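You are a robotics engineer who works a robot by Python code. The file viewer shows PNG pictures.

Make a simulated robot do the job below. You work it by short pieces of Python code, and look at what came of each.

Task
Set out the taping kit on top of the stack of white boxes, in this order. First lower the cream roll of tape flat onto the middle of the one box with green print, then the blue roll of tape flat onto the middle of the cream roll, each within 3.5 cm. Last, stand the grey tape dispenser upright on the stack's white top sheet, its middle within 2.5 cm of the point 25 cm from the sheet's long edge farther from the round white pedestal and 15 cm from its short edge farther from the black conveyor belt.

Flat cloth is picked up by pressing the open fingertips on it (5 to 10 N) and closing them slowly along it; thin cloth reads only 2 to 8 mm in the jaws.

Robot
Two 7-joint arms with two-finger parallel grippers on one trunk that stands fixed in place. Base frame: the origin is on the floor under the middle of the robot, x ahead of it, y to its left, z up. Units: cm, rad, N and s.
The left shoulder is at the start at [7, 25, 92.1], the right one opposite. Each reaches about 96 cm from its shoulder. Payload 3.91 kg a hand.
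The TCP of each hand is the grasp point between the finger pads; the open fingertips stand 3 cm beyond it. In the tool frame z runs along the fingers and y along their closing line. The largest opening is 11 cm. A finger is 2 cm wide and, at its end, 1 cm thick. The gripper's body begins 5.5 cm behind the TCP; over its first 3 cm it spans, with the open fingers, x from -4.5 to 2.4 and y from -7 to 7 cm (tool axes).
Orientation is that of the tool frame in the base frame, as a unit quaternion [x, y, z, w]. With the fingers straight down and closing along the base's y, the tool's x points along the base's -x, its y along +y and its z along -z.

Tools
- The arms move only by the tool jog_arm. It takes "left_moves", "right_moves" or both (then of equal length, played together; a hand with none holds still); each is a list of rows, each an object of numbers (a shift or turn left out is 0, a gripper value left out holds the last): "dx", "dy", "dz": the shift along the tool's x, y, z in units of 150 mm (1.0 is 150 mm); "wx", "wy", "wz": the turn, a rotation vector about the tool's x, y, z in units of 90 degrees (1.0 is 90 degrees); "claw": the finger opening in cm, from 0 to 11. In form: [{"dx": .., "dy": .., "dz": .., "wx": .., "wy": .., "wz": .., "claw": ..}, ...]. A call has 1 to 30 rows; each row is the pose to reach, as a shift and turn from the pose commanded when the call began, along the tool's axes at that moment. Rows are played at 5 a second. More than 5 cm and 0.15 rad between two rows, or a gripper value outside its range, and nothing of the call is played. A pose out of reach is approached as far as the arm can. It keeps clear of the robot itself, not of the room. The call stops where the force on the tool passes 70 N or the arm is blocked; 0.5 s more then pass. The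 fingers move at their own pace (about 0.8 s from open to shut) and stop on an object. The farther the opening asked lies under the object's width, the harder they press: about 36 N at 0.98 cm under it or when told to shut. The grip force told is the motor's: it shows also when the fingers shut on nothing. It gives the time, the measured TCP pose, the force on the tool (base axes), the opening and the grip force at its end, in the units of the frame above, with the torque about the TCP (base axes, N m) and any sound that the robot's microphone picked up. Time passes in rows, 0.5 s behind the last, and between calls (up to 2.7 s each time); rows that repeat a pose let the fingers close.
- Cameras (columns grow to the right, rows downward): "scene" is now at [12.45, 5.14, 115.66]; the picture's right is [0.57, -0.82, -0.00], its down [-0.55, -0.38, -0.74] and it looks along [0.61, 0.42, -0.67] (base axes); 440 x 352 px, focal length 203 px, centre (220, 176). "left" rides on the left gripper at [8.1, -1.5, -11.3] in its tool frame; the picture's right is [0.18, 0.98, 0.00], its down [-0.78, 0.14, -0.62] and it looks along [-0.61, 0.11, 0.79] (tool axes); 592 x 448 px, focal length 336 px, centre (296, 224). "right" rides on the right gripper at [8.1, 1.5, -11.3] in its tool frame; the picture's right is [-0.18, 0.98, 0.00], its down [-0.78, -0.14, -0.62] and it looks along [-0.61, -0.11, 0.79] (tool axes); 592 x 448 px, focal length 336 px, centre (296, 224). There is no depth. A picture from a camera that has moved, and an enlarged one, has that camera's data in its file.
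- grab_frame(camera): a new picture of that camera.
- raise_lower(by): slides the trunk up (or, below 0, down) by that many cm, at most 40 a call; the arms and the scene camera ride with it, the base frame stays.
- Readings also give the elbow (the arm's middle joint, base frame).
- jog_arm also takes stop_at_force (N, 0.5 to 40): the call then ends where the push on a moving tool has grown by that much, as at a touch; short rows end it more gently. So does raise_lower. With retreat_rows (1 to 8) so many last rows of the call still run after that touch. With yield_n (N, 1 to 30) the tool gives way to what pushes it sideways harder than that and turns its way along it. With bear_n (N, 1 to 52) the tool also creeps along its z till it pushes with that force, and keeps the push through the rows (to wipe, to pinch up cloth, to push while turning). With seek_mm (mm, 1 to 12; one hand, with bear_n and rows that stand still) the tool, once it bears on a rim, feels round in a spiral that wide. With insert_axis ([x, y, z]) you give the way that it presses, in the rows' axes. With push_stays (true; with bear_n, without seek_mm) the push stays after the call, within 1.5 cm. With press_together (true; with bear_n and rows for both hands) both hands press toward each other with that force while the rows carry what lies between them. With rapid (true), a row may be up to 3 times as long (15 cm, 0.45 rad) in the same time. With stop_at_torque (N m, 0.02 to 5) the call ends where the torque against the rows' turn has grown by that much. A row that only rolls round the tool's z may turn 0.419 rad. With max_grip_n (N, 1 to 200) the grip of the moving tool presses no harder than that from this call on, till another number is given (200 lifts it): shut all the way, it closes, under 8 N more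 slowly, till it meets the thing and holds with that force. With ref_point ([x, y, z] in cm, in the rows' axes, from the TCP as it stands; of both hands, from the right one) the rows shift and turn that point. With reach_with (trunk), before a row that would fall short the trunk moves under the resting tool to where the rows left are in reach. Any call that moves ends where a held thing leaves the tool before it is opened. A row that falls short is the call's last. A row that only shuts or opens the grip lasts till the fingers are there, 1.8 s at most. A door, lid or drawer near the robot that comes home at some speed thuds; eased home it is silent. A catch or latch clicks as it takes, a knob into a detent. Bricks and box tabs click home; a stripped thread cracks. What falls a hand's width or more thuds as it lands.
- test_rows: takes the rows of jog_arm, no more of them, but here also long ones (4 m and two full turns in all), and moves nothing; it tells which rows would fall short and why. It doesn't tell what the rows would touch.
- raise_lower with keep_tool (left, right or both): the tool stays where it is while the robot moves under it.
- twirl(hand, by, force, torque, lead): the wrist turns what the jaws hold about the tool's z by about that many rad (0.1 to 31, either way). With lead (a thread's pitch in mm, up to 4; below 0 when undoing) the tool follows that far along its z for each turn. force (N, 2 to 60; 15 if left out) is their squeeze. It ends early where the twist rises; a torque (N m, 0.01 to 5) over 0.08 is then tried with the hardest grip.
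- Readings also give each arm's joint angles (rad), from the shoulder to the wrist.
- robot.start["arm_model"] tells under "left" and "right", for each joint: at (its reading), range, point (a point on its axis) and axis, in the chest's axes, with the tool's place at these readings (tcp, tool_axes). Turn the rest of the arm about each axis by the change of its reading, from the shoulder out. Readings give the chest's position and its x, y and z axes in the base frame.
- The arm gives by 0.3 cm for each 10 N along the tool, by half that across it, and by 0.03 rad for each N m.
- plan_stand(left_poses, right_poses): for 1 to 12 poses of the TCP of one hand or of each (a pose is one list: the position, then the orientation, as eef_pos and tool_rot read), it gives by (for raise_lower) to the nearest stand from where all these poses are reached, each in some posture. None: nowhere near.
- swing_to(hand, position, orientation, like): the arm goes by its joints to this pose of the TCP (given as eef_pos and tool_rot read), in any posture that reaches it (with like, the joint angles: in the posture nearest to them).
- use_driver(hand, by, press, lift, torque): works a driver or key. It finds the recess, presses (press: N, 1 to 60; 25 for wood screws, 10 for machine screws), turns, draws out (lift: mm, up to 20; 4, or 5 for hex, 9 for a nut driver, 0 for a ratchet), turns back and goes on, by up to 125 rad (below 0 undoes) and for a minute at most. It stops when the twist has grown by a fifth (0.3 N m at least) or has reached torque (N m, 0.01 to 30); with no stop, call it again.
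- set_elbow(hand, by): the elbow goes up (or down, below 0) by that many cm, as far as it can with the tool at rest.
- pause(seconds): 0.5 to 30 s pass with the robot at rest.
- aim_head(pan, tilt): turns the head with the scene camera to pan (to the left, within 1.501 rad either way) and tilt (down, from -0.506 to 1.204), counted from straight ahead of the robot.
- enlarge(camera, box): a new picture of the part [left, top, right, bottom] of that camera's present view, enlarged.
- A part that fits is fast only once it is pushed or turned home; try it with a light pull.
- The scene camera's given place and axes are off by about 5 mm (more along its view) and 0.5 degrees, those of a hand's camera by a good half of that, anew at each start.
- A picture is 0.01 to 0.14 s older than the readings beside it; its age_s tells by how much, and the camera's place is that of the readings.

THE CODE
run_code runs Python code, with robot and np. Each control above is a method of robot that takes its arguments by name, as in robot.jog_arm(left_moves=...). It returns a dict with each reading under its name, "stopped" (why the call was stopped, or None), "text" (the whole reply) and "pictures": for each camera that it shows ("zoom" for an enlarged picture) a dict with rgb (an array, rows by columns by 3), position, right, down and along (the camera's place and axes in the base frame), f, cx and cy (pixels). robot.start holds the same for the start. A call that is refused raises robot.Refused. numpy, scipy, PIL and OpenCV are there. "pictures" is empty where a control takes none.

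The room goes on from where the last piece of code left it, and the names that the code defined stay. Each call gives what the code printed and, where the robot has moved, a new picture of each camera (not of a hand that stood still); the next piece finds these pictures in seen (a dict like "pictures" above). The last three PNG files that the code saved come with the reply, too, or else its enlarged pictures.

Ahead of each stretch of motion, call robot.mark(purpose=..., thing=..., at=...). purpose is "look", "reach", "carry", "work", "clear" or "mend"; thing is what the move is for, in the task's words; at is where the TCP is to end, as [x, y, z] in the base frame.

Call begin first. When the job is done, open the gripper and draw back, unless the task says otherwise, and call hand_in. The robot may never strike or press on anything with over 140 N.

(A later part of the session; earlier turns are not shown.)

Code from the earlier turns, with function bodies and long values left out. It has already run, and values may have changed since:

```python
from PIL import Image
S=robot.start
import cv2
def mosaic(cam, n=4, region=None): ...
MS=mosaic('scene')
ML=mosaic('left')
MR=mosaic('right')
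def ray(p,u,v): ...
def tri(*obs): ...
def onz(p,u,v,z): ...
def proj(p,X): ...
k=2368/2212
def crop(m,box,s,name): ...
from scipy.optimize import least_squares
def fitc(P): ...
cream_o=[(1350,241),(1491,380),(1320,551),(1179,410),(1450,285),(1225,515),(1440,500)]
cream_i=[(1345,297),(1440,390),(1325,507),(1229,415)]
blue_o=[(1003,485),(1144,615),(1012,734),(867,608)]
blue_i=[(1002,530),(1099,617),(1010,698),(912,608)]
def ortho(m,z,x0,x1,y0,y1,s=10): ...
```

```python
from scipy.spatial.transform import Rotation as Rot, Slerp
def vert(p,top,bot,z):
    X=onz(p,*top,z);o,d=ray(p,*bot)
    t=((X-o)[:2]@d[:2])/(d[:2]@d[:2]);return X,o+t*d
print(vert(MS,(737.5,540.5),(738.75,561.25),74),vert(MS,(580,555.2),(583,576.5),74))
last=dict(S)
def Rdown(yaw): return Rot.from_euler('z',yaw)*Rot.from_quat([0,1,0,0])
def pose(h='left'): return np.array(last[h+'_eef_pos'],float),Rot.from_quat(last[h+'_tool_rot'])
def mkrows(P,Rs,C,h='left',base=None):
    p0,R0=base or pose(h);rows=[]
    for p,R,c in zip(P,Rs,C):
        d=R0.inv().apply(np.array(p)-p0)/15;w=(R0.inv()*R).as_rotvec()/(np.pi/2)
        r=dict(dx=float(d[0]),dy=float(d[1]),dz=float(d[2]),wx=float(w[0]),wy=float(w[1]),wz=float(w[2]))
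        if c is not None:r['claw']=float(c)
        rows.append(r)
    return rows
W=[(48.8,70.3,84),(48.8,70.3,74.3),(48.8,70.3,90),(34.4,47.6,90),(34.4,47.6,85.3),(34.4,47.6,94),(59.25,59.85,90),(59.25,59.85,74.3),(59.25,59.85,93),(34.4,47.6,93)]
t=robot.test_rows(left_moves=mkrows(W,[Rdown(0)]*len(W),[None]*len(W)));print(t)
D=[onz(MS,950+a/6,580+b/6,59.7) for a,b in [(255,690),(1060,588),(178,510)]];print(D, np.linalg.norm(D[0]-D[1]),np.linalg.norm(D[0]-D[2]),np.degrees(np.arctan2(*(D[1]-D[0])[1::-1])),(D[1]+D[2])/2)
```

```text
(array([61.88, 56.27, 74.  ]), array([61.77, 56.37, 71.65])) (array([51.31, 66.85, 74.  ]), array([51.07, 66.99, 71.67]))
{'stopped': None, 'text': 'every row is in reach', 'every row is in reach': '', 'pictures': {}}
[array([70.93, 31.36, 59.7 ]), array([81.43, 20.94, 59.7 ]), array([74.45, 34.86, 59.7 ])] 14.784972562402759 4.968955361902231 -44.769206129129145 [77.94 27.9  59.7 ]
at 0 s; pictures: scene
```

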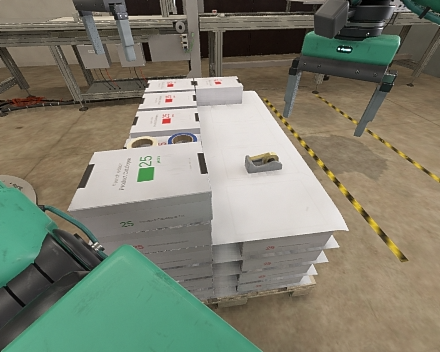

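```python
from scipy.ndimage import map_coordinates, gaussian_filter
def circ_edges(m,c,z,r,win=0.5,angs=None,thr=3):
    img=gaussian_filter(m['rgb'].astype(float),(1,1,0));out=[]
    for a in (angs if angs is not None else np.radians(np.arange(0,360,4))):
        rs=np.linspace(r-win,r+win,61)
        P=np.stack([c[0]+rs*np.cos(a),c[1]+rs*np.sin(a),np.full_like(rs,z)],1)
        uv=proj(m,P)
        v=np.stack([map_coordinates(img[...,ch],[uv[:,1]-.5,uv[:,0]-.5],order=1) for ch in range(3)],1)
        g=np.linalg.norm(np.gradient(gaussian_filter(v,(1.5,0)),axis=0),axis=1);i=g.argmax()
        if 1<i<59 and g[i]>thr*0.3: out.append(uv[i])
    return np.array(out)
sb=[(480+a/4,500+b/4) for a,b in [(764,268),(1040,122),(1237,242)]]
for nm,c in (('blue',(59.25,55.2)),('cream',(48.8,65.7))):
    eS=circ_edges(MS,c,74,5.52,0.6,np.radians(np.arange(-50,150,4)))
    eL=circ_edges(ML,c,74,5.52,0.2)
    for z in (72.5,73,73.5,74):
        print(nm,z,fitc([onz(MS,*e,z) for e in eS]),fitc([onz(ML,*e,z) for e in eL]))
AM=S['arm_model']
def fk(h,q,chest=None):
    m=AM[h];ch=np.array(chest if chest is not None else last['chest position']);CA=np.array(last['chest axes']).T
    R=np.eye(3);t=np.zeros(3);pts=[]
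    for i in range(7):
        p=np.array(m['point'][i]);a=np.array(m['axis'][i]);a=a/np.linalg.norm(a)
        pts.append(R@p+t)
        Ri=Rot.from_rotvec(a*(q[i]-m['at'][i])).as_matrix()
        t=t+R@(p-Ri@p);R=R@Ri
    pts.append(R@np.array(m['tcp'])+t)
    return np.array(pts)@CA.T+ch, CA@R@np.array(m['tool_axes']).T
print(fk('left',S['left_joint angles']));print(fk('right',S['right_joint angles']))
```

```text
blue 72.5 (array([60.61, 56.4 ,  5.63]), np.float64(0.07614654588472998)) (array([60.06, 55.22,  5.71]), np.float64(0.019455754286618998))
blue 73 (array([60.05, 55.81,  5.56]), np.float64(0.07528780276432744)) (array([59.79, 55.21,  5.65]), np.float64(0.019264581568731287))
blue 73.5 (array([59.49, 55.22,  5.5 ]), np.float64(0.07442880299320025)) (array([59.52, 55.21,  5.59]), np.float64(0.0190732418012743))
blue 74 (array([58.93, 54.62,  5.43]), np.float64(0.07356950718392678)) (array([59.25, 55.21,  5.53]), np.float64(0.018881732482934746))
cream 72.5 (array([49.24, 67.26,  6.16]), np.float64(0.1612248583094902)) (array([49.29, 66.06,  5.73]), np.float64(0.013353143426205843))
cream 73 (array([48.81, 66.54,  6.08]), np.float64(0.15936467940866034)) (array([49.14, 65.94,  5.66]), np.float64(0.01322347811609097))
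cream 73.5 (array([48.38, 65.82,  6.01]), np.float64(0.1575044767634571)) (array([48.98, 65.82,  5.6 ]), np.float64(0.013093800385343031))
cream 74 (array([47.96, 65.1 ,  5.94]), np.float64(0.15564426057803976)) (array([48.83, 65.7 ,  5.54]), np.float64(0.012964125125100583))
(array([[  7.06,  17.34,  92.15],
       [  7.06,  24.9 ,  92.16],
       [  6.67,  34.87,  98.83],
       [  7.68,  57.83, 114.94],
       [ 18.77,  58.43, 119.51],
       [ 42.69,  56.13, 126.94],
       [ 42.7 ,  56.14, 121.44],
       [ 42.72,  56.14, 107.94]]), array([[-1., -0.,  0.],
       [-0.,  1.,  0.],
       [-0.,  0., -1.]]))
(array([[  7.06, -17.54,  92.16],
       [  7.06, -25.1 ,  92.15],
       [ 18.  , -25.88,  97.04],
       [ 43.43, -25.76, 108.92],
       [ 46.42, -14.95, 113.2 ],
       [ 48.93,   8.91, 120.77],
       [ 48.93,   8.91, 115.27],
       [ 48.97,   8.91, 101.77]]), array([[-1.,  0.,  0.],
       [ 0.,  1., -0.],
       [-0., -0., -1.]]))
at 0 s; pictures: none, as the robot has not moved
```

```python
from math import comb
def bez(C,n=400):
    C=np.array(C,float);t=np.linspace(0,1,n)[:,None];d=len(C)-1
    return sum(comb(d,i)*t**i*(1-t)**(d-i)*C[i] for i in range(d+1))
def path(ctrl,R1=None,claw=None,h='left',vmax=4.0,wmax=0.12,nmin=3,claw_span=(0,0.7),rot_span=(0,1),c0=None):
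    p0,R0=pose(h);R1=R1 if R1 is not None else R0
    B=bez([p0]+list(ctrl));s=np.r_[0,np.cumsum(np.linalg.norm(np.diff(B,axis=0),axis=1))];L=s[-1]
    ang=(R0.inv()*R1).magnitude()
    n=max(nmin,int(np.ceil(1.5*L/vmax)),int(np.ceil(1.5*ang/wmax/(rot_span[1]-rot_span[0]))));n=min(n,30)
    t=np.arange(1,n+1)/n;e=3*t**2-2*t**3
    P=np.stack([np.interp(e*L,s,B[:,i]) for i in range(3)],1)
    sl=Slerp([0,1],Rot.concatenate([R0,R1]));Rs=[sl(float(np.clip((x-rot_span[0])/(rot_span[1]-rot_span[0]),0,1))) for x in e]
    if claw is None:C=[None]*n
    else:
        c0=c0 if c0 is not None else min(11,last[h+'_grip_width'])
        C=[c0+(claw-c0)*np.clip((x-claw_span[0])/(claw_span[1]-claw_span[0]),0,1) for x in t]
    return list(P),Rs,C
def play(PRC,h='left',**kw):
    r=robot.jog_arm(**{h+'_moves':mkrows(*PRC,h=h)},**kw);last.update(r);print(r['text']);return r
robot.mark(purpose='reach',thing='cream roll of tape',at=[49.0,70.55,80])
r=play(path([(48,68.5,96),(49.0,70.55,80)],Rdown(0),5.5))
M1=mosaic('left',2);Image.fromarray(M1['rgb']).save('m1.png')
```

```text
t: 3.8
left_eef_pos: [48.94, 70.53, 80.04]
left_tool_rot: [0.002, 1.0, 0.001, 0.001]
left_contact_force: [-0.9, -1.0, -0.2]
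left_torque: [0.01, 0.02, 0.0]
left_grip_width: 5.58
left_finger_force: 0.0
left_joint angles: [-0.284, 1.915, 0.061, 1.381, 1.943, -1.403, -0.164]
left_elbow: [12.81, 62.49, 104.47]
right_eef_pos: [49.15, 9.23, 101.58]
right_tool_rot: [0.0, 1.0, 0.0, -0.001]
right_contact_force: [0.5, -0.1, 0.4]
right_torque: [-0.01, 0.0, -0.01]
right_grip_width: 11.0
right_finger_force: 0.1
right_joint angles: [1.991, 0.066, -1.33, 1.419, -1.178, 1.876, -1.676]
right_elbow: [43.22, -25.65, 108.82]
left joints allow a turn about the tool's z of: [2.793, -3.491]
trunk travel left (down, up): [-35.6, 58.4]
chest position: [0.36, 0.13, 92.13]
chest axes: [[1.0, 0.0, -0.0033], [0.0, 1.0, -0.0025], [0.0033, 0.0025, 1.0]]
head pan, tilt: [0.604, 0.733]
at 4 s; pictures: scene, left, m1.png
```

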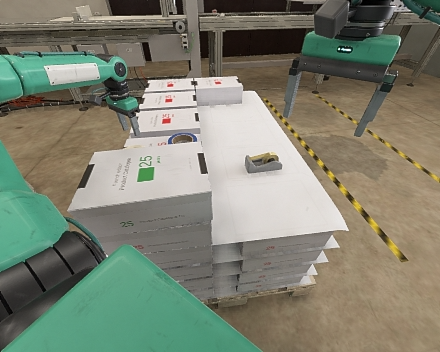

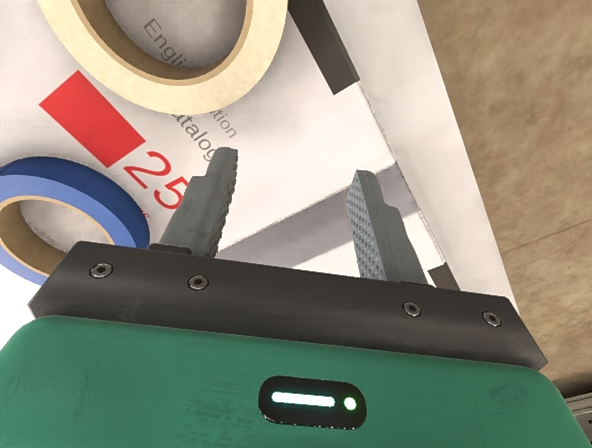

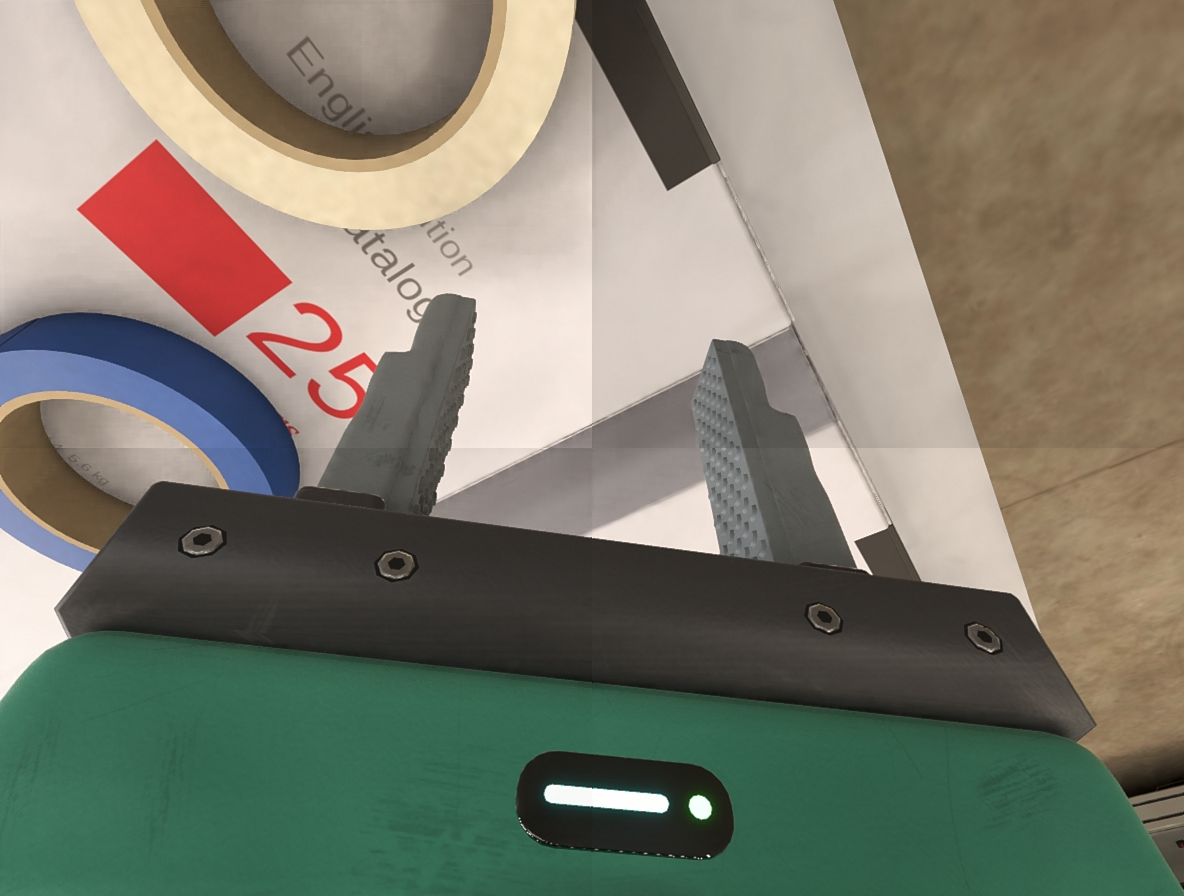

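```python
for n,a,b in [('r1',(77,209),(1038,372)),('r2',(157,140),(1124,318)),('r3',(217,336),(1109,483)),('tape',(668,191),(1515,358)),('corner',(794,324),(1606,472))]:
    print(n,*tri((M1,*a),(ML,b[0]*k,b[1]*k)))
e1=[(75,0),(130,97),(230,187),(380,230),(480,197),(550,105),(576,10)]
e1=circ_edges(M1,(49,65.85),73.4,5.6,0.4,np.radians(np.arange(-60,95,3)))
eL=circ_edges(ML,(48.8,65.7),74,5.52,0.2)
for z in (73,73.25,73.5,73.75):
    print(z,fitc([onz(M1,*e,z) for e in e1]),fitc([onz(ML,*e,z) for e in eL]))
    print('  blue',fitc([onz(M1,*e,z) for e in [(0,352),(40,350),(120,363),(200,404),(270,490),(0,529),(80,570)]]))
for z in (59,59.5,60):print([onz(M1,*e,z)[:2]@[-0.667,0.745] for e in [(833,0),(980,448),(1035,615)]],[onz(ML,q[0]*k,q[1]*k,z)[:2]@[-0.667,0.745] for q in [(1578,0),(1843,837),(1935,1125)]])
```

```text
r1 [50.38 55.07 71.02] [0.02, 0.02]
r2 [47.89 57.89 71.06] [0.01, 0.01]
r3 [54.19 58.47 70.95] [0.03, 0.03]
tape [46.62 72.36 71.43] [0.0, 0.0]
corner [50.22 77.64 71.1 ] [0.01, 0.01]
73 (array([47.91, 65.47,  6.59]), np.float64(0.26499620212151787)) (array([49.14, 65.94,  5.66]), np.float64(0.01322347811609097))
  blue (array([59.87, 54.8 ,  5.68]), np.float64(0.04249644515263614))
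73.25 (array([47.82, 65.52,  6.5 ]), np.float64(0.26140805072279594)) (array([49.06, 65.88,  5.63]), np.float64(0.0131585960198504))
  blue (array([59.61, 55.  ,  5.6 ]), np.float64(0.04193303537716529))
73.5 (array([47.73, 65.57,  6.4 ]), np.float64(0.2578193436507583)) (array([48.98, 65.82,  5.6 ]), np.float64(0.013093800385343031))
  blue (array([59.35, 55.19,  5.52]), np.float64(0.041369088169106484))
73.75 (array([47.64, 65.62,  6.31]), np.float64(0.2542309747299484)) (array([48.9 , 65.76,  5.57]), np.float64(0.013028982073159659))
  blue (array([59.09, 55.39,  5.44]), np.float64(0.04080460195444895))
[np.float64(31.09786268127144), np.float64(31.043864787914153), np.float64(31.018808245993494)] [np.float64(31.238410022966843), np.float64(31.098795135240717), np.float64(31.061217180172754)]
[np.float64(30.990804626177518), np.float64(30.937642096269432), np.float64(30.91297318649483)] [np.float64(31.124364378582932), np.float64(30.9859145016022), np.float64(30.94865011425008)]
[np.float64(30.88374657108359), np.float64(30.83141940462472), np.float64(30.80713812699617)] [np.float64(31.010318734199036), np.float64(30.873033867963688), np.float64(30.836083048327414)]
at 4 s; pictures: none, as the robot has not moved
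```

```python
e1=[(75,0),(130,97),(230,187),(380,230),(480,197),(550,105),(576,10)]
e2=[(152,0),(200,78),(280,141),(360,160),(440,127),(485,60),(494,5)]
for z in (73.25,73.4,73.6):print(z,fitc([onz(M1,*e,z) for e in e1]),fitc([onz(M1,*e,z) for e in e2]))
```

```text
73.25 (array([42.99, 63.35,  5.65]), np.float64(0.03156639131557336)) (array([42.92, 63.32,  3.87]), np.float64(0.01256412413915266))
73.4 (array([42.97, 63.4 ,  5.6 ]), np.float64(0.031312577145479005)) (array([42.9 , 63.37,  3.84]), np.float64(0.012467638421272615))
73.6 (array([42.95, 63.46,  5.54]), np.float64(0.030973883627883732)) (array([42.88, 63.43,  3.8 ]), np.float64(0.012338740492525702))
at 4 s; pictures: none, as the robot has not moved
```

```python
M1b=mosaic('left',2);MS1=mosaic('scene',4)
Image.fromarray(M1b['rgb']).save('m1b.png');crop(MS1,(200,250,1450,1050),1,'ms1.png')
print(np.abs(M1b['rgb'].astype(float)-M1['rgb']).mean())
```

```text
12.757791762186294
at 4 s; pictures: m1b.png, ms1.png
```

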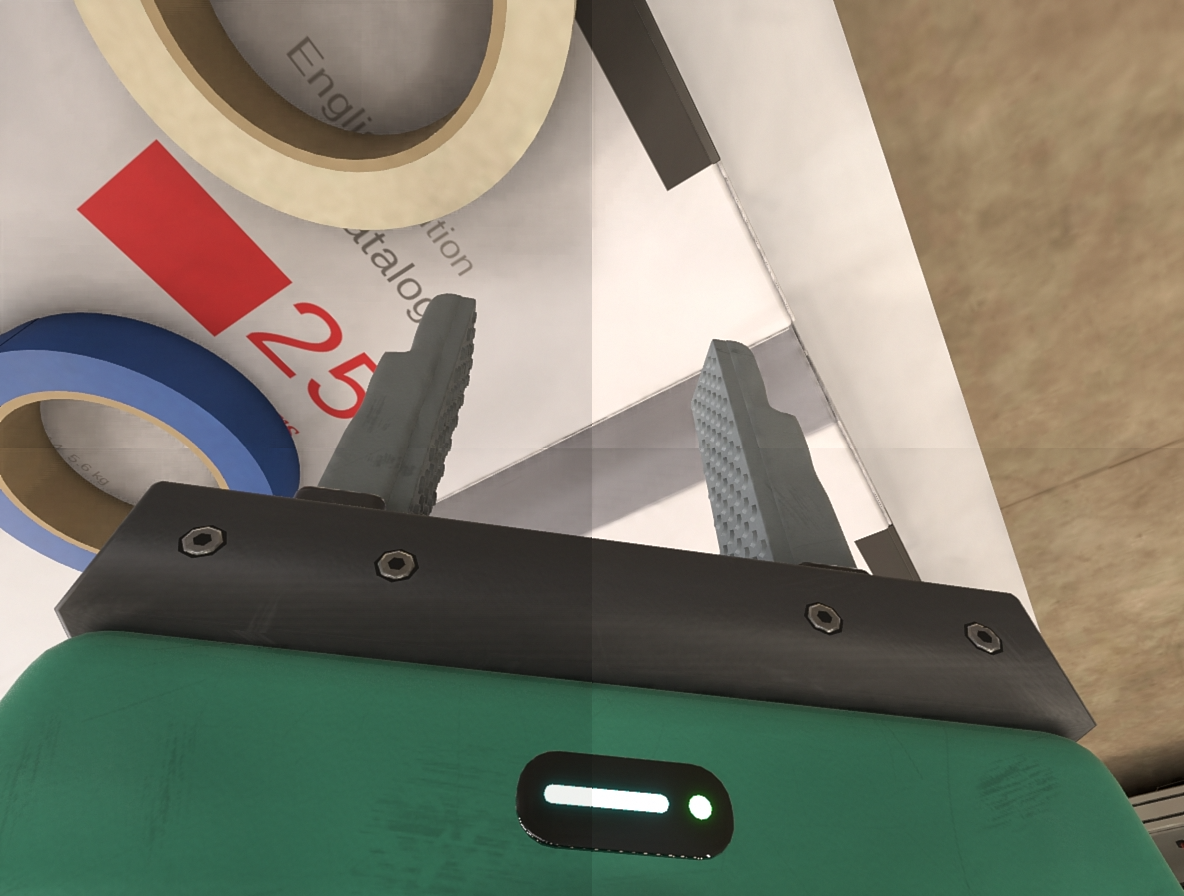

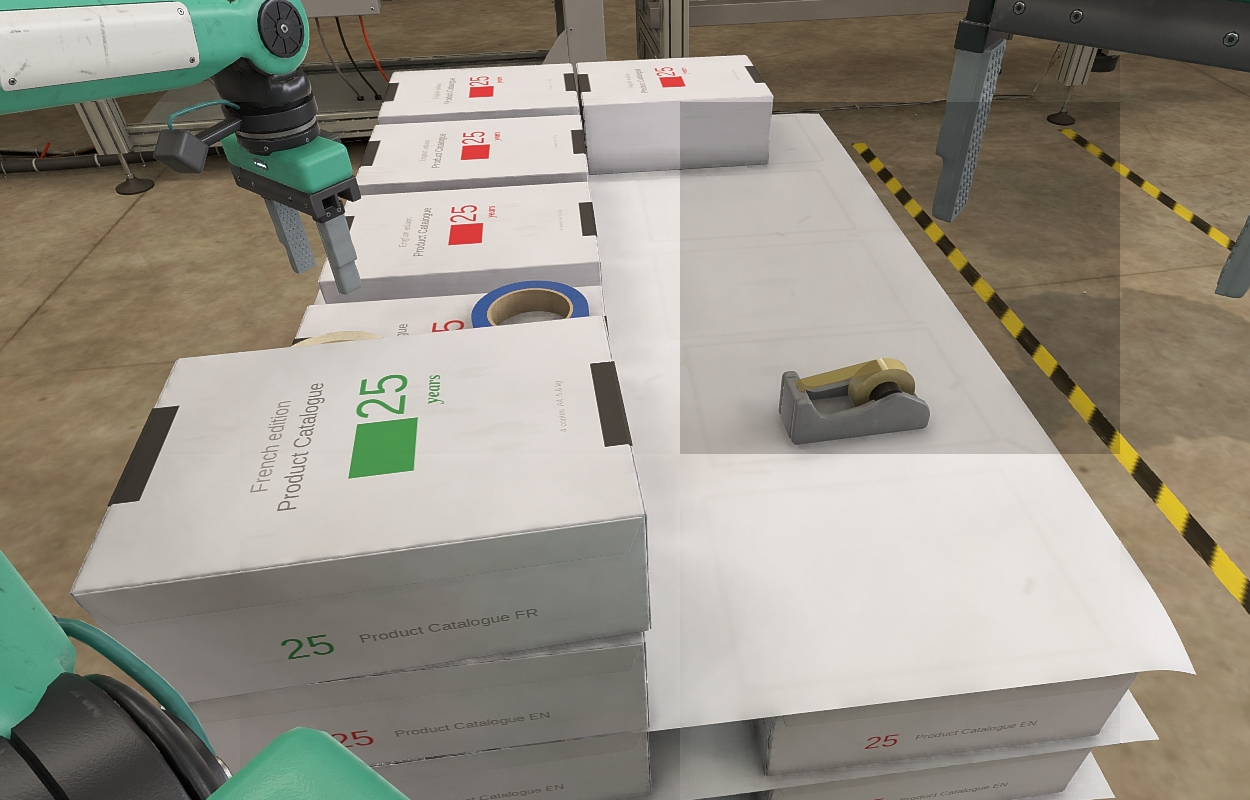

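```python
g=(42.93,68.1,74.5)
robot.mark(purpose='reach',thing='cream roll of tape',at=list(g))
prc=path([(g[0],g[1],80.3),(g[0],g[1],79.5),(g[0],g[1],78),g],Rdown(0),5.5,vmax=2.5)
print(np.array(prc[0]))
r=play(prc)
M2=mosaic('left',2);Image.fromarray(M2['rgb']).save('m2.png')
```

```text
[[48.38 70.3  80.06]
 [46.92 69.72 80.08]
 [44.95 68.91 79.94]
 [43.18 68.2  78.79]
 [42.94 68.1  76.67]
 [42.93 68.1  75.11]
 [42.93 68.1  74.5 ]]
t: 5.5
left_eef_pos: [42.88, 68.08, 74.71]
left_tool_rot: [-0.004, 1.0, 0.0, 0.001]
left_contact_force: [0.3, -0.3, 0.1]
left_torque: [-0.03, 0.01, -0.01]
left_grip_width: 5.58
left_finger_force: 0.0
left_joint angles: [0.185, 1.855, -0.438, 1.632, 1.841, -1.312, -0.054]
left_elbow: [6.74, 63.51, 102.88]
right_eef_pos: [49.15, 9.25, 101.58]
right_tool_rot: [0.0, 1.0, 0.0, -0.001]
right_contact_force: [0.7, -0.3, 0.0]
right_torque: [0.02, -0.02, -0.01]
right_grip_width: 11.0
right_finger_force: 0.1
right_joint angles: [1.991, 0.066, -1.33, 1.419, -1.178, 1.876, -1.677]
right_elbow: [43.22, -25.65, 108.82]
left joints allow a turn about the tool's z of: [2.967, -3.665]
trunk travel left (down, up): [-35.6, 58.4]
chest position: [0.35, 0.13, 92.1]
chest axes: [[1.0, 0.0001, -0.0031], [-0.0001, 1.0, -0.0025], [0.0031, 0.0025, 1.0]]
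head pan, tilt: [0.604, 0.733]
at 6 s; pictures: scene, left, m2.png
```

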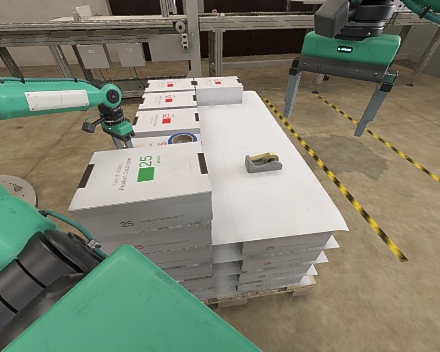

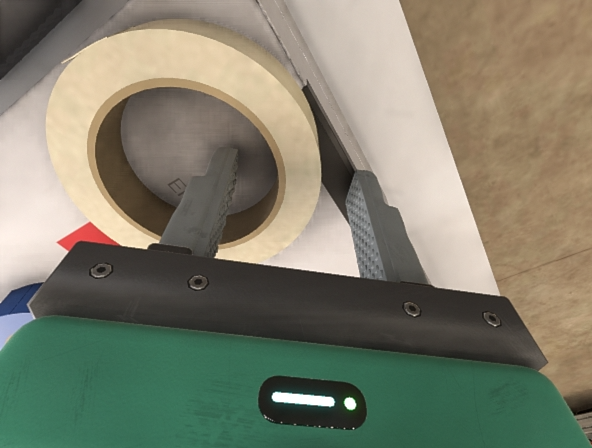

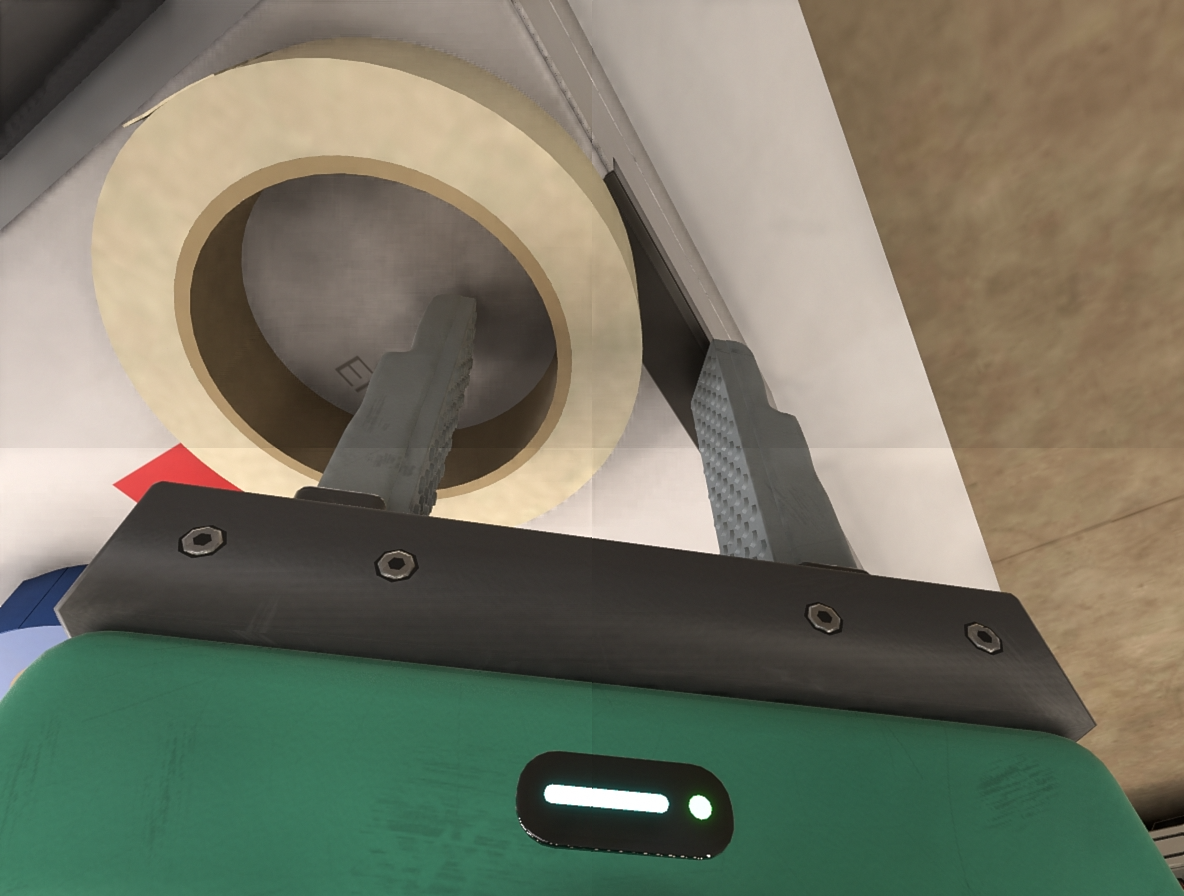

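```python
print(fitc([onz(M2,*e,73.4) for e in [(91,250),(315,57),(642,340),(590,490),(180,443),(500,110)]]))
def grip(c,h='left',n=1,**kw):
    r=robot.jog_arm(**{h+'_moves':[dict(claw=c)]*n},**kw);last.update(r);print(r['text'][:330]);return r
r=grip(0)
M3=mosaic('left',2);Image.fromarray(M3['rgb']).save('m3.png')
```

```text
(array([43.04, 63.42,  5.67]), np.float64(0.04594269385105173))
t: 6.3
left_eef_pos: [42.92, 68.12, 74.67]
left_tool_rot: [-0.004, 1.0, -0.001, -0.001]
left_contact_force: [0.3, -0.3, 0.1]
left_mean force: [-0.1, -0.11, -0.06]
left_torque: [0.04, -0.03, 0.0]
left_grip_width: 1.71
left_finger_force: 35.6
left_joint angles: [0.18, 1.852, -0.433, 1.628, 1.84, -1.318, -0.054]
left_elbow: [6.96,
at 6 s; pictures: scene, left, m3.png
```

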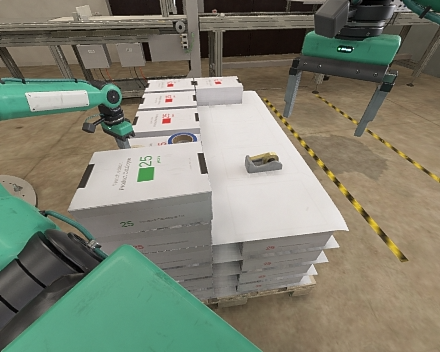

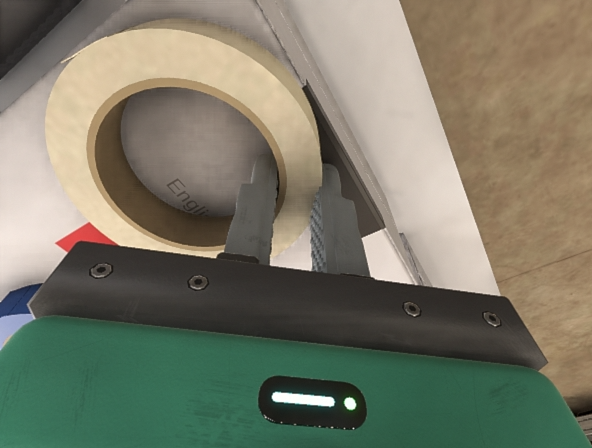

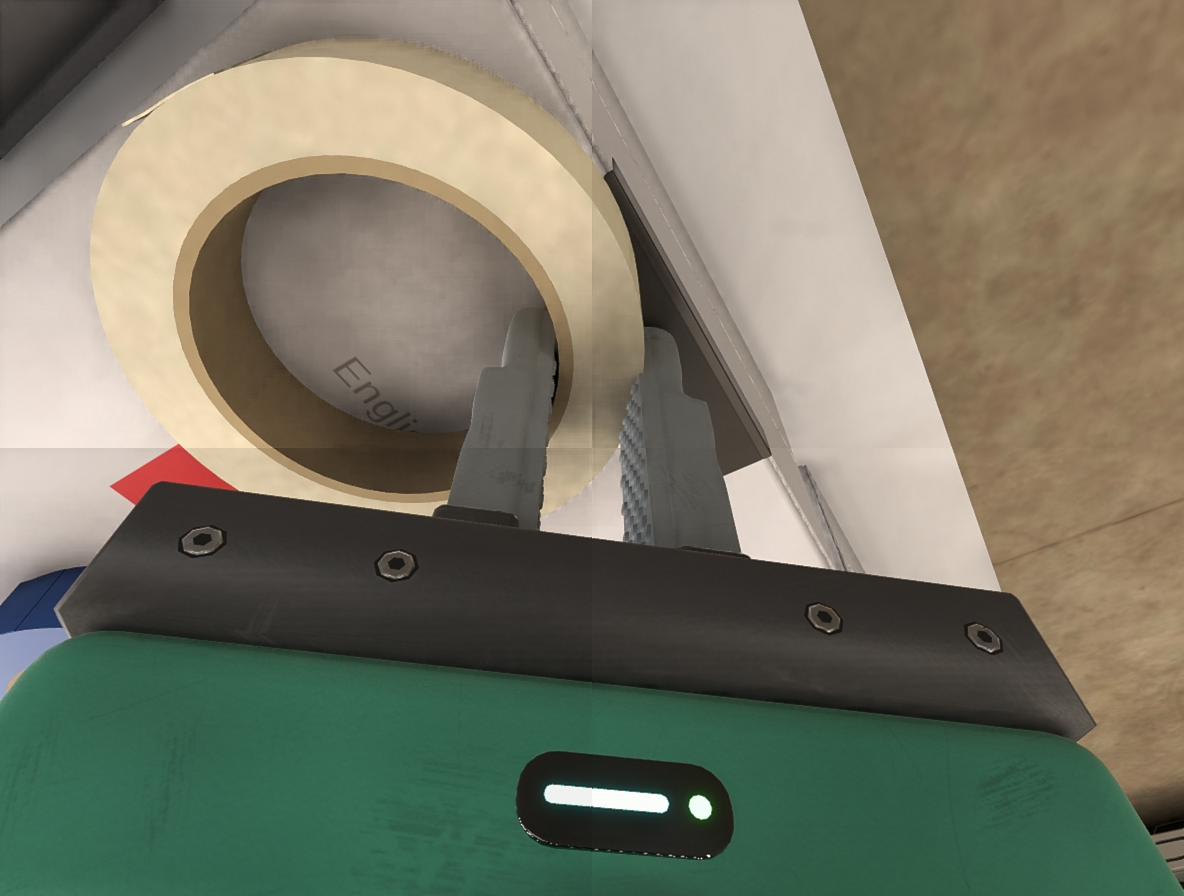

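```python
g=(34.4,47.75,88)
prc=path([(42.92,68.12,88),(42.92,68.12,96),(35,49,93),g],Rdown(0),None,vmax=3.5)
P=np.array(prc[0]);print(np.c_[P,(P[:,0]*.705+(P[:,1]-4.7)*.709)-5.65-65.2,P[:,2]-3.67-82])
print(robot.test_rows(left_moves=mkrows(*prc))['text'])
clr=np.c_[(P[:,0]*.705+(P[:,1]-4.7)*.709)-5.65-65.2,P[:,2]-3.67-82].max(1).min()
assert clr>1.8
robot.mark(purpose='carry',thing='cream roll of tape',at=[34.4,47.75,85.7])
r=play(prc)
M4=mosaic('left',2);Image.fromarray(M4['rgb']).save('m4.png')
MS4=mosaic('scene',4,(50,60,220,250));crop(MS4,(200,250,880,1000),2,'ms4.png')
```

```text
[[ 42.92  68.12  75.08   4.37 -10.59]
 [ 42.92  68.12  76.23   4.37  -9.44]
 [ 42.91  68.1   78.02   4.35  -7.65]
 [ 42.88  68.01  80.34   4.27  -5.33]
 [ 42.76  67.74  83.07   3.99  -2.6 ]
 [ 42.47  67.03  86.03   3.29   0.36]
 [ 41.85  65.53  88.86   1.78   3.19]
 [ 40.83  63.09  90.94  -0.67   5.27]
 [ 39.6   60.12  91.98  -3.64   6.31]
 [ 38.34  57.11  92.21  -6.66   6.54]
 [ 37.17  54.3   91.89  -9.48   6.22]
 [ 36.14  51.84  91.22 -11.95   5.55]
 [ 35.32  49.88  90.31 -13.92   4.64]
 [ 34.74  48.53  89.28 -15.28   3.61]
 [ 34.46  47.88  88.38 -15.94   2.71]
 [ 34.4   47.75  88.   -16.08   2.33]]
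every row is in reach
t: 10.1
left_eef_pos: [34.47, 47.65, 87.88]
left_tool_rot: [0.001, 1.0, 0.003, 0.001]
left_contact_force: [0.2, 0.5, -1.2]
left_torque: [0.09, -0.03, -0.01]
left_grip_width: 1.71
left_finger_force: 36.1
left_joint angles: [0.463, 2.143, -0.344, 2.21, 2.082, -1.412, 0.367]
left_elbow: [-0.71, 58.83, 112.0]
right_eef_pos: [49.15, 9.24, 101.57]
right_tool_rot: [0.0, 1.0, 0.0, -0.001]
right_contact_force: [1.0, 0.5, -0.1]
right_torque: [0.02, 0.0, -0.03]
right_grip_width: 11.0
right_finger_force: 0.1
right_joint angles: [1.991, 0.065, -1.332, 1.415, -1.178, 1.876, -1.677]
right_elbow: [43.44, -25.62, 109.03]
left joints allow a turn about the tool's z of: [3.491, -2.967]
trunk travel left (down, up): [-35.6, 58.4]
chest position: [0.32, 0.08, 92.1]
chest axes: [[1.0, 0.0, -0.0028], [0.0, 1.0, -0.002], [0.0028, 0.002, 1.0]]
head pan, tilt: [0.604, 0.733]
at 10 s; pictures: scene, left, m4.png, ms4.png
```

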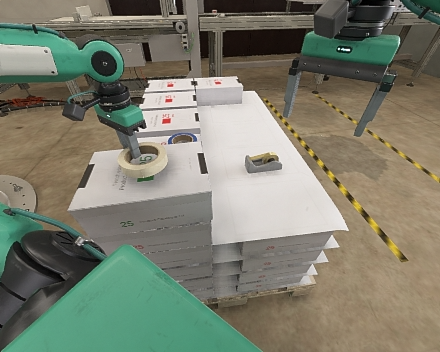

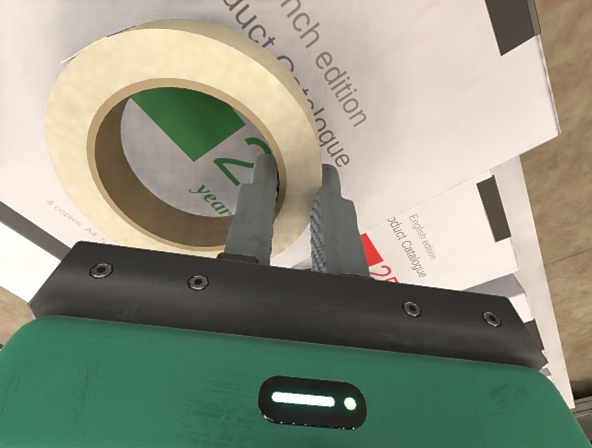

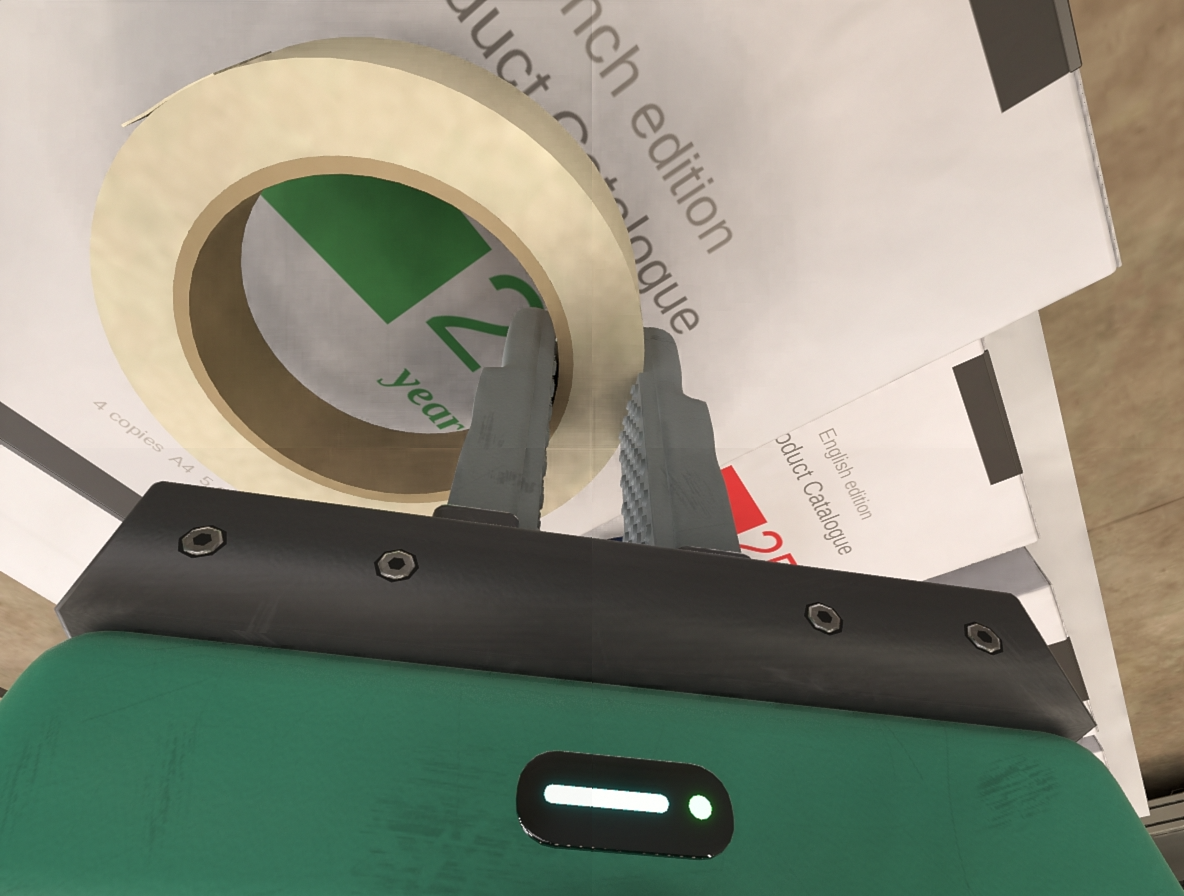

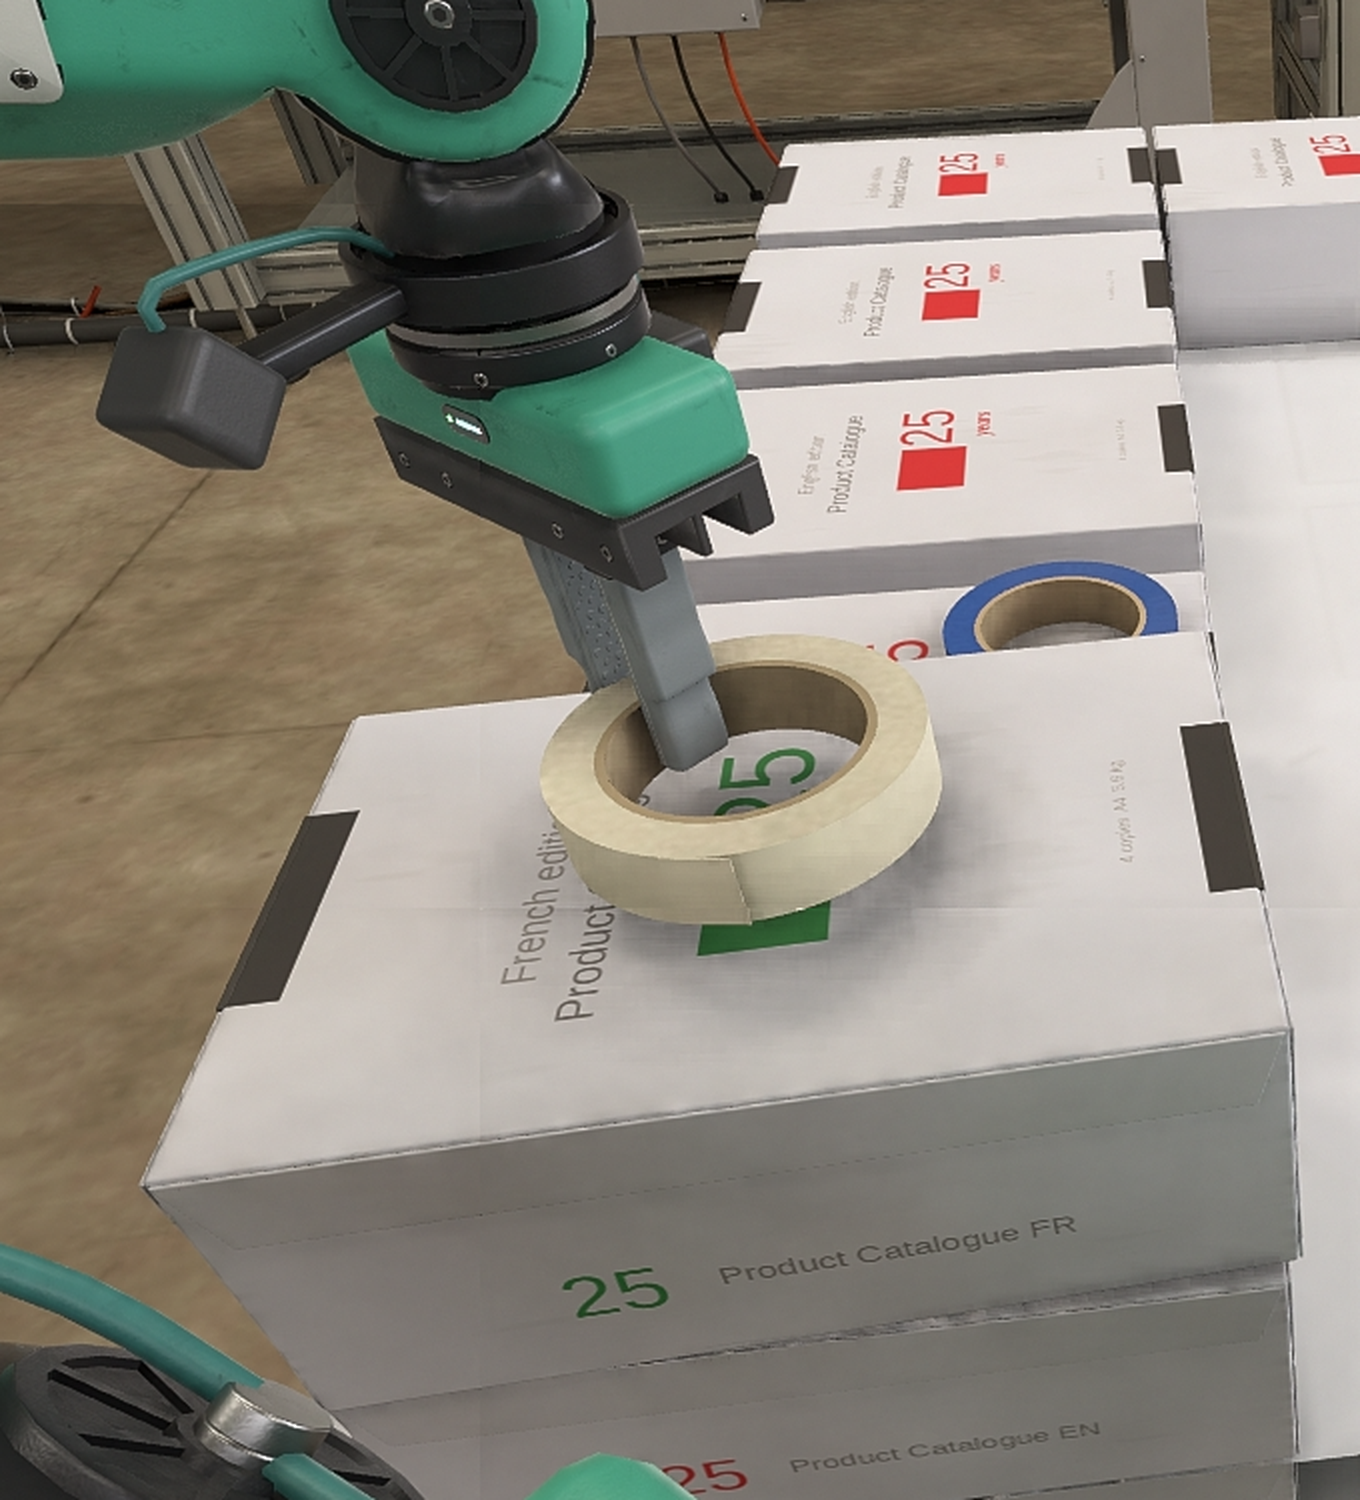

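```python
for n,a,b in [('far left corner',(1120,267),(378,609)),('sq far right',(388,324),(618,667)),('sq far left',(492,248),(555,674)),('tape',(1002,112),(379,655))]:
    print(n,*tri((M4,*a),(MS,*b)),onz(M4,*a,82),onz(MS,*b,82))
off=np.mean([onz(M4,*a,82)-onz(MS,*b,82) for a,b in [((388,324),(618,667)),((492,248),(555,674))]],0)
GC=np.array([34.33,42.95])+off[:2];print(GC)
assert np.linalg.norm(off)<1
p0,R0=pose();tx=np.array([GC[0]-0.05,GC[1]+4.7])
zs=[87.2,86.6,86.2,85.9,85.7,85.5,85.3,85.1,84.9,84.7]
P=[[*(p0[:2]+(tx-p0[:2])*min(1,(i+1)/2)),z] for i,z in enumerate(zs)]
r=play((P,[Rdown(0)]*len(P),[None]*len(P)),stop_at_force=3.5);print(r['stopped'])
```

```text
far left corner [30.98 61.37 81.88] [0.08, 0.08] [30.88 61.29 82.  ] [30.99 61.13 82.  ]
sq far right [36.04 42.07 82.12] [0.08, 0.08] [36.01 42.06 82.  ] [36.22 42.24 82.  ]
sq far left [33.25 44.76 82.21] [0.04, 0.04] [33.3  44.75 82.  ] [33.44 45.03 82.  ]
tape [28.01 56.03 82.12] [0.05, 0.05] [27.97 56.12 82.  ] [28.11 56.18 82.  ]
[34.15 42.72]
t: 12.2
left_eef_pos: [34.1, 47.51, 85.83]
left_tool_rot: [0.001, 1.0, -0.005, 0.0]
left_contact_force: [-0.6, -0.3, 1.2]
left_torque: [0.05, 0.01, -0.01]
left_grip_width: 1.71
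left_finger_force: 36.3
left_joint angles: [0.473, 2.129, -0.398, 2.239, 2.051, -1.374, 0.377]
left_elbow: [-0.73, 59.29, 111.36]
right_eef_pos: [49.14, 9.22, 101.57]
right_tool_rot: [0.0, 1.0, 0.0, -0.001]
right_contact_force: [-0.3, 0.6, -0.1]
right_torque: [0.01, 0.01, 0.0]
right_grip_width: 11.0
right_finger_force: 0.2
right_joint angles: [1.991, 0.065, -1.332, 1.415, -1.178, 1.878, -1.677]
right_elbow: [43.44, -25.62, 109.03]
left joints allow a turn about the tool's z of: [3.491, -2.967]
trunk travel left (down, up): [-35.6, 58.4]
chest position: [0.3, 0.07, 92.1]
chest axes: [[1.0, 0.0, -0.0026], [0.0, 1.0, -0.0018], [0.0026, 0.0018, 1.0]]
head pan, tilt: [0.604, 0.733]
stopped in row 7 (left hand): the force on the tool changed by as much as was asked; the commanded pose now lies on the row's line, as far along as the tool got
stopped in row 7 (left hand): the force on the tool changed by as much as was asked; the commanded pose now lies on the row's line, as far along as the tool got
at 12 s; pictures: scene, left
```

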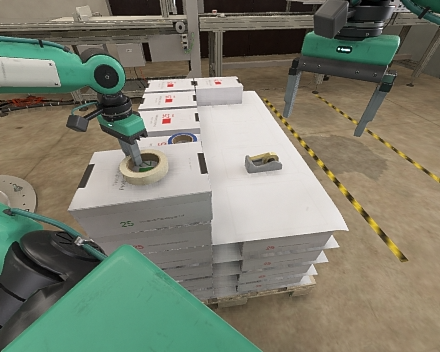

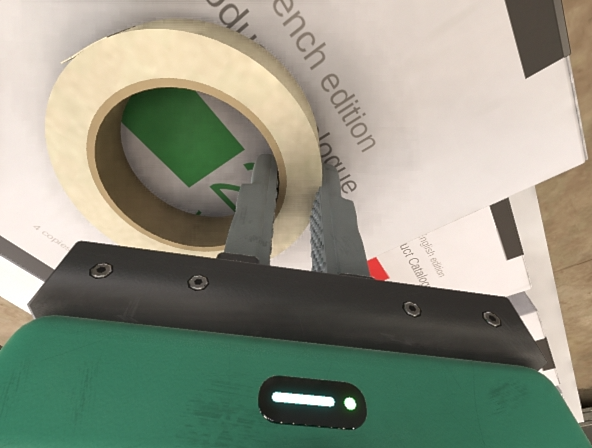

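```python
robot.mark(purpose='clear',thing='cream roll of tape',at=[34.1,47.5,85.8])
grip(5.5)
g=(59.5,59.9,79.5)
robot.mark(purpose='reach',thing='blue roll of tape',at=list(g))
prc=path([(34.1,47.5,95),(34.1,47.5,96),(59.5,59.9,95),(59.5,59.9,88),g],Rdown(0),5.5,vmax=4,c0=5.5)
P=np.array(prc[0]);print(np.c_[P,(P[:,0]*.705+(P[:,1]-4.7)*.709)-1-65.2])
r=play(prc)
M5=mosaic('left',2);Image.fromarray(M5['rgb']).save('m5.png')
MS5=mosaic('scene',4,(50,60,220,250));crop(MS5,(200,350,880,900),2,'ms5.png')
```

```text
t: 12.8
left_eef_pos: [34.08, 47.44, 85.74]
left_tool_rot: [0.001, 1.0, -0.005, 0.0]
left_contact_force: [-1.0, -0.5, 0.2]
left_mean force: [0.04, -0.06, 0.39]
left_torque: [-0.02, 0.04, -0.01]
left_grip_width: 5.5
left_finger_force: 0.1
left_joint angles: [0.475, 2.129, -0.4, 2.241, 2.053, -1.374, 0.377]
left_elbow: [-0.78, 59.
[[ 34.08  47.44  86.21 -11.87]
 [ 34.1   47.46  87.54 -11.84]
 [ 34.31  47.57  89.6  -11.62]
 [ 35.4   48.12  91.95 -10.46]
 [ 37.9   49.34  93.42  -7.83]
 [ 41.04  50.89  93.91  -4.52]
 [ 44.45  52.55  93.79  -0.94]
 [ 47.93  54.25  93.2    2.72]
 [ 51.32  55.9   92.16   6.28]
 [ 54.43  57.42  90.62   9.55]
 [ 56.98  58.67  88.51  12.24]
 [ 58.62  59.47  85.93  13.96]
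 [ 59.31  59.81  83.37  14.69]
 [ 59.48  59.89  81.3   14.86]
 [ 59.5   59.9   79.97  14.88]
 [ 59.5   59.9   79.5   14.88]]
t: 16.4
left_eef_pos: [59.43, 59.98, 79.63]
left_tool_rot: [0.001, 1.0, 0.001, -0.001]
left_contact_force: [-0.1, -0.8, -0.3]
left_torque: [-0.01, -0.02, 0.01]
left_grip_width: 5.5
left_finger_force: 0.0
left_joint angles: [-0.679, 2.21, 0.264, 1.337, 2.192, -1.239, -0.037]
left_elbow: [23.78, 56.65, 109.99]
right_eef_pos: [49.15, 9.23, 101.58]
right_tool_rot: [0.0, 1.0, 0.0, -0.001]
right_contact_force: [-0.3, -0.7, 0.0]
right_torque: [0.0, 0.03, 0.03]
right_grip_width: 11.0
right_finger_force: 0.0
right_joint angles: [1.991, 0.065, -1.33, 1.421, -1.178, 1.876, -1.674]
right_elbow: [43.26, -25.76, 109.0]
left joints allow a turn about the tool's z of: [2.967, -3.316]
trunk travel left (down, up): [-35.6, 58.4]
chest position: [0.45, 0.21, 92.24]
chest axes: [[1.0, 0.0, -0.0038], [0.0, 1.0, -0.0021], [0.0038, 0.0021, 1.0]]
head pan, tilt: [0.604, 0.733]
at 16 s; pictures: scene, left, m5.png, ms5.png
```

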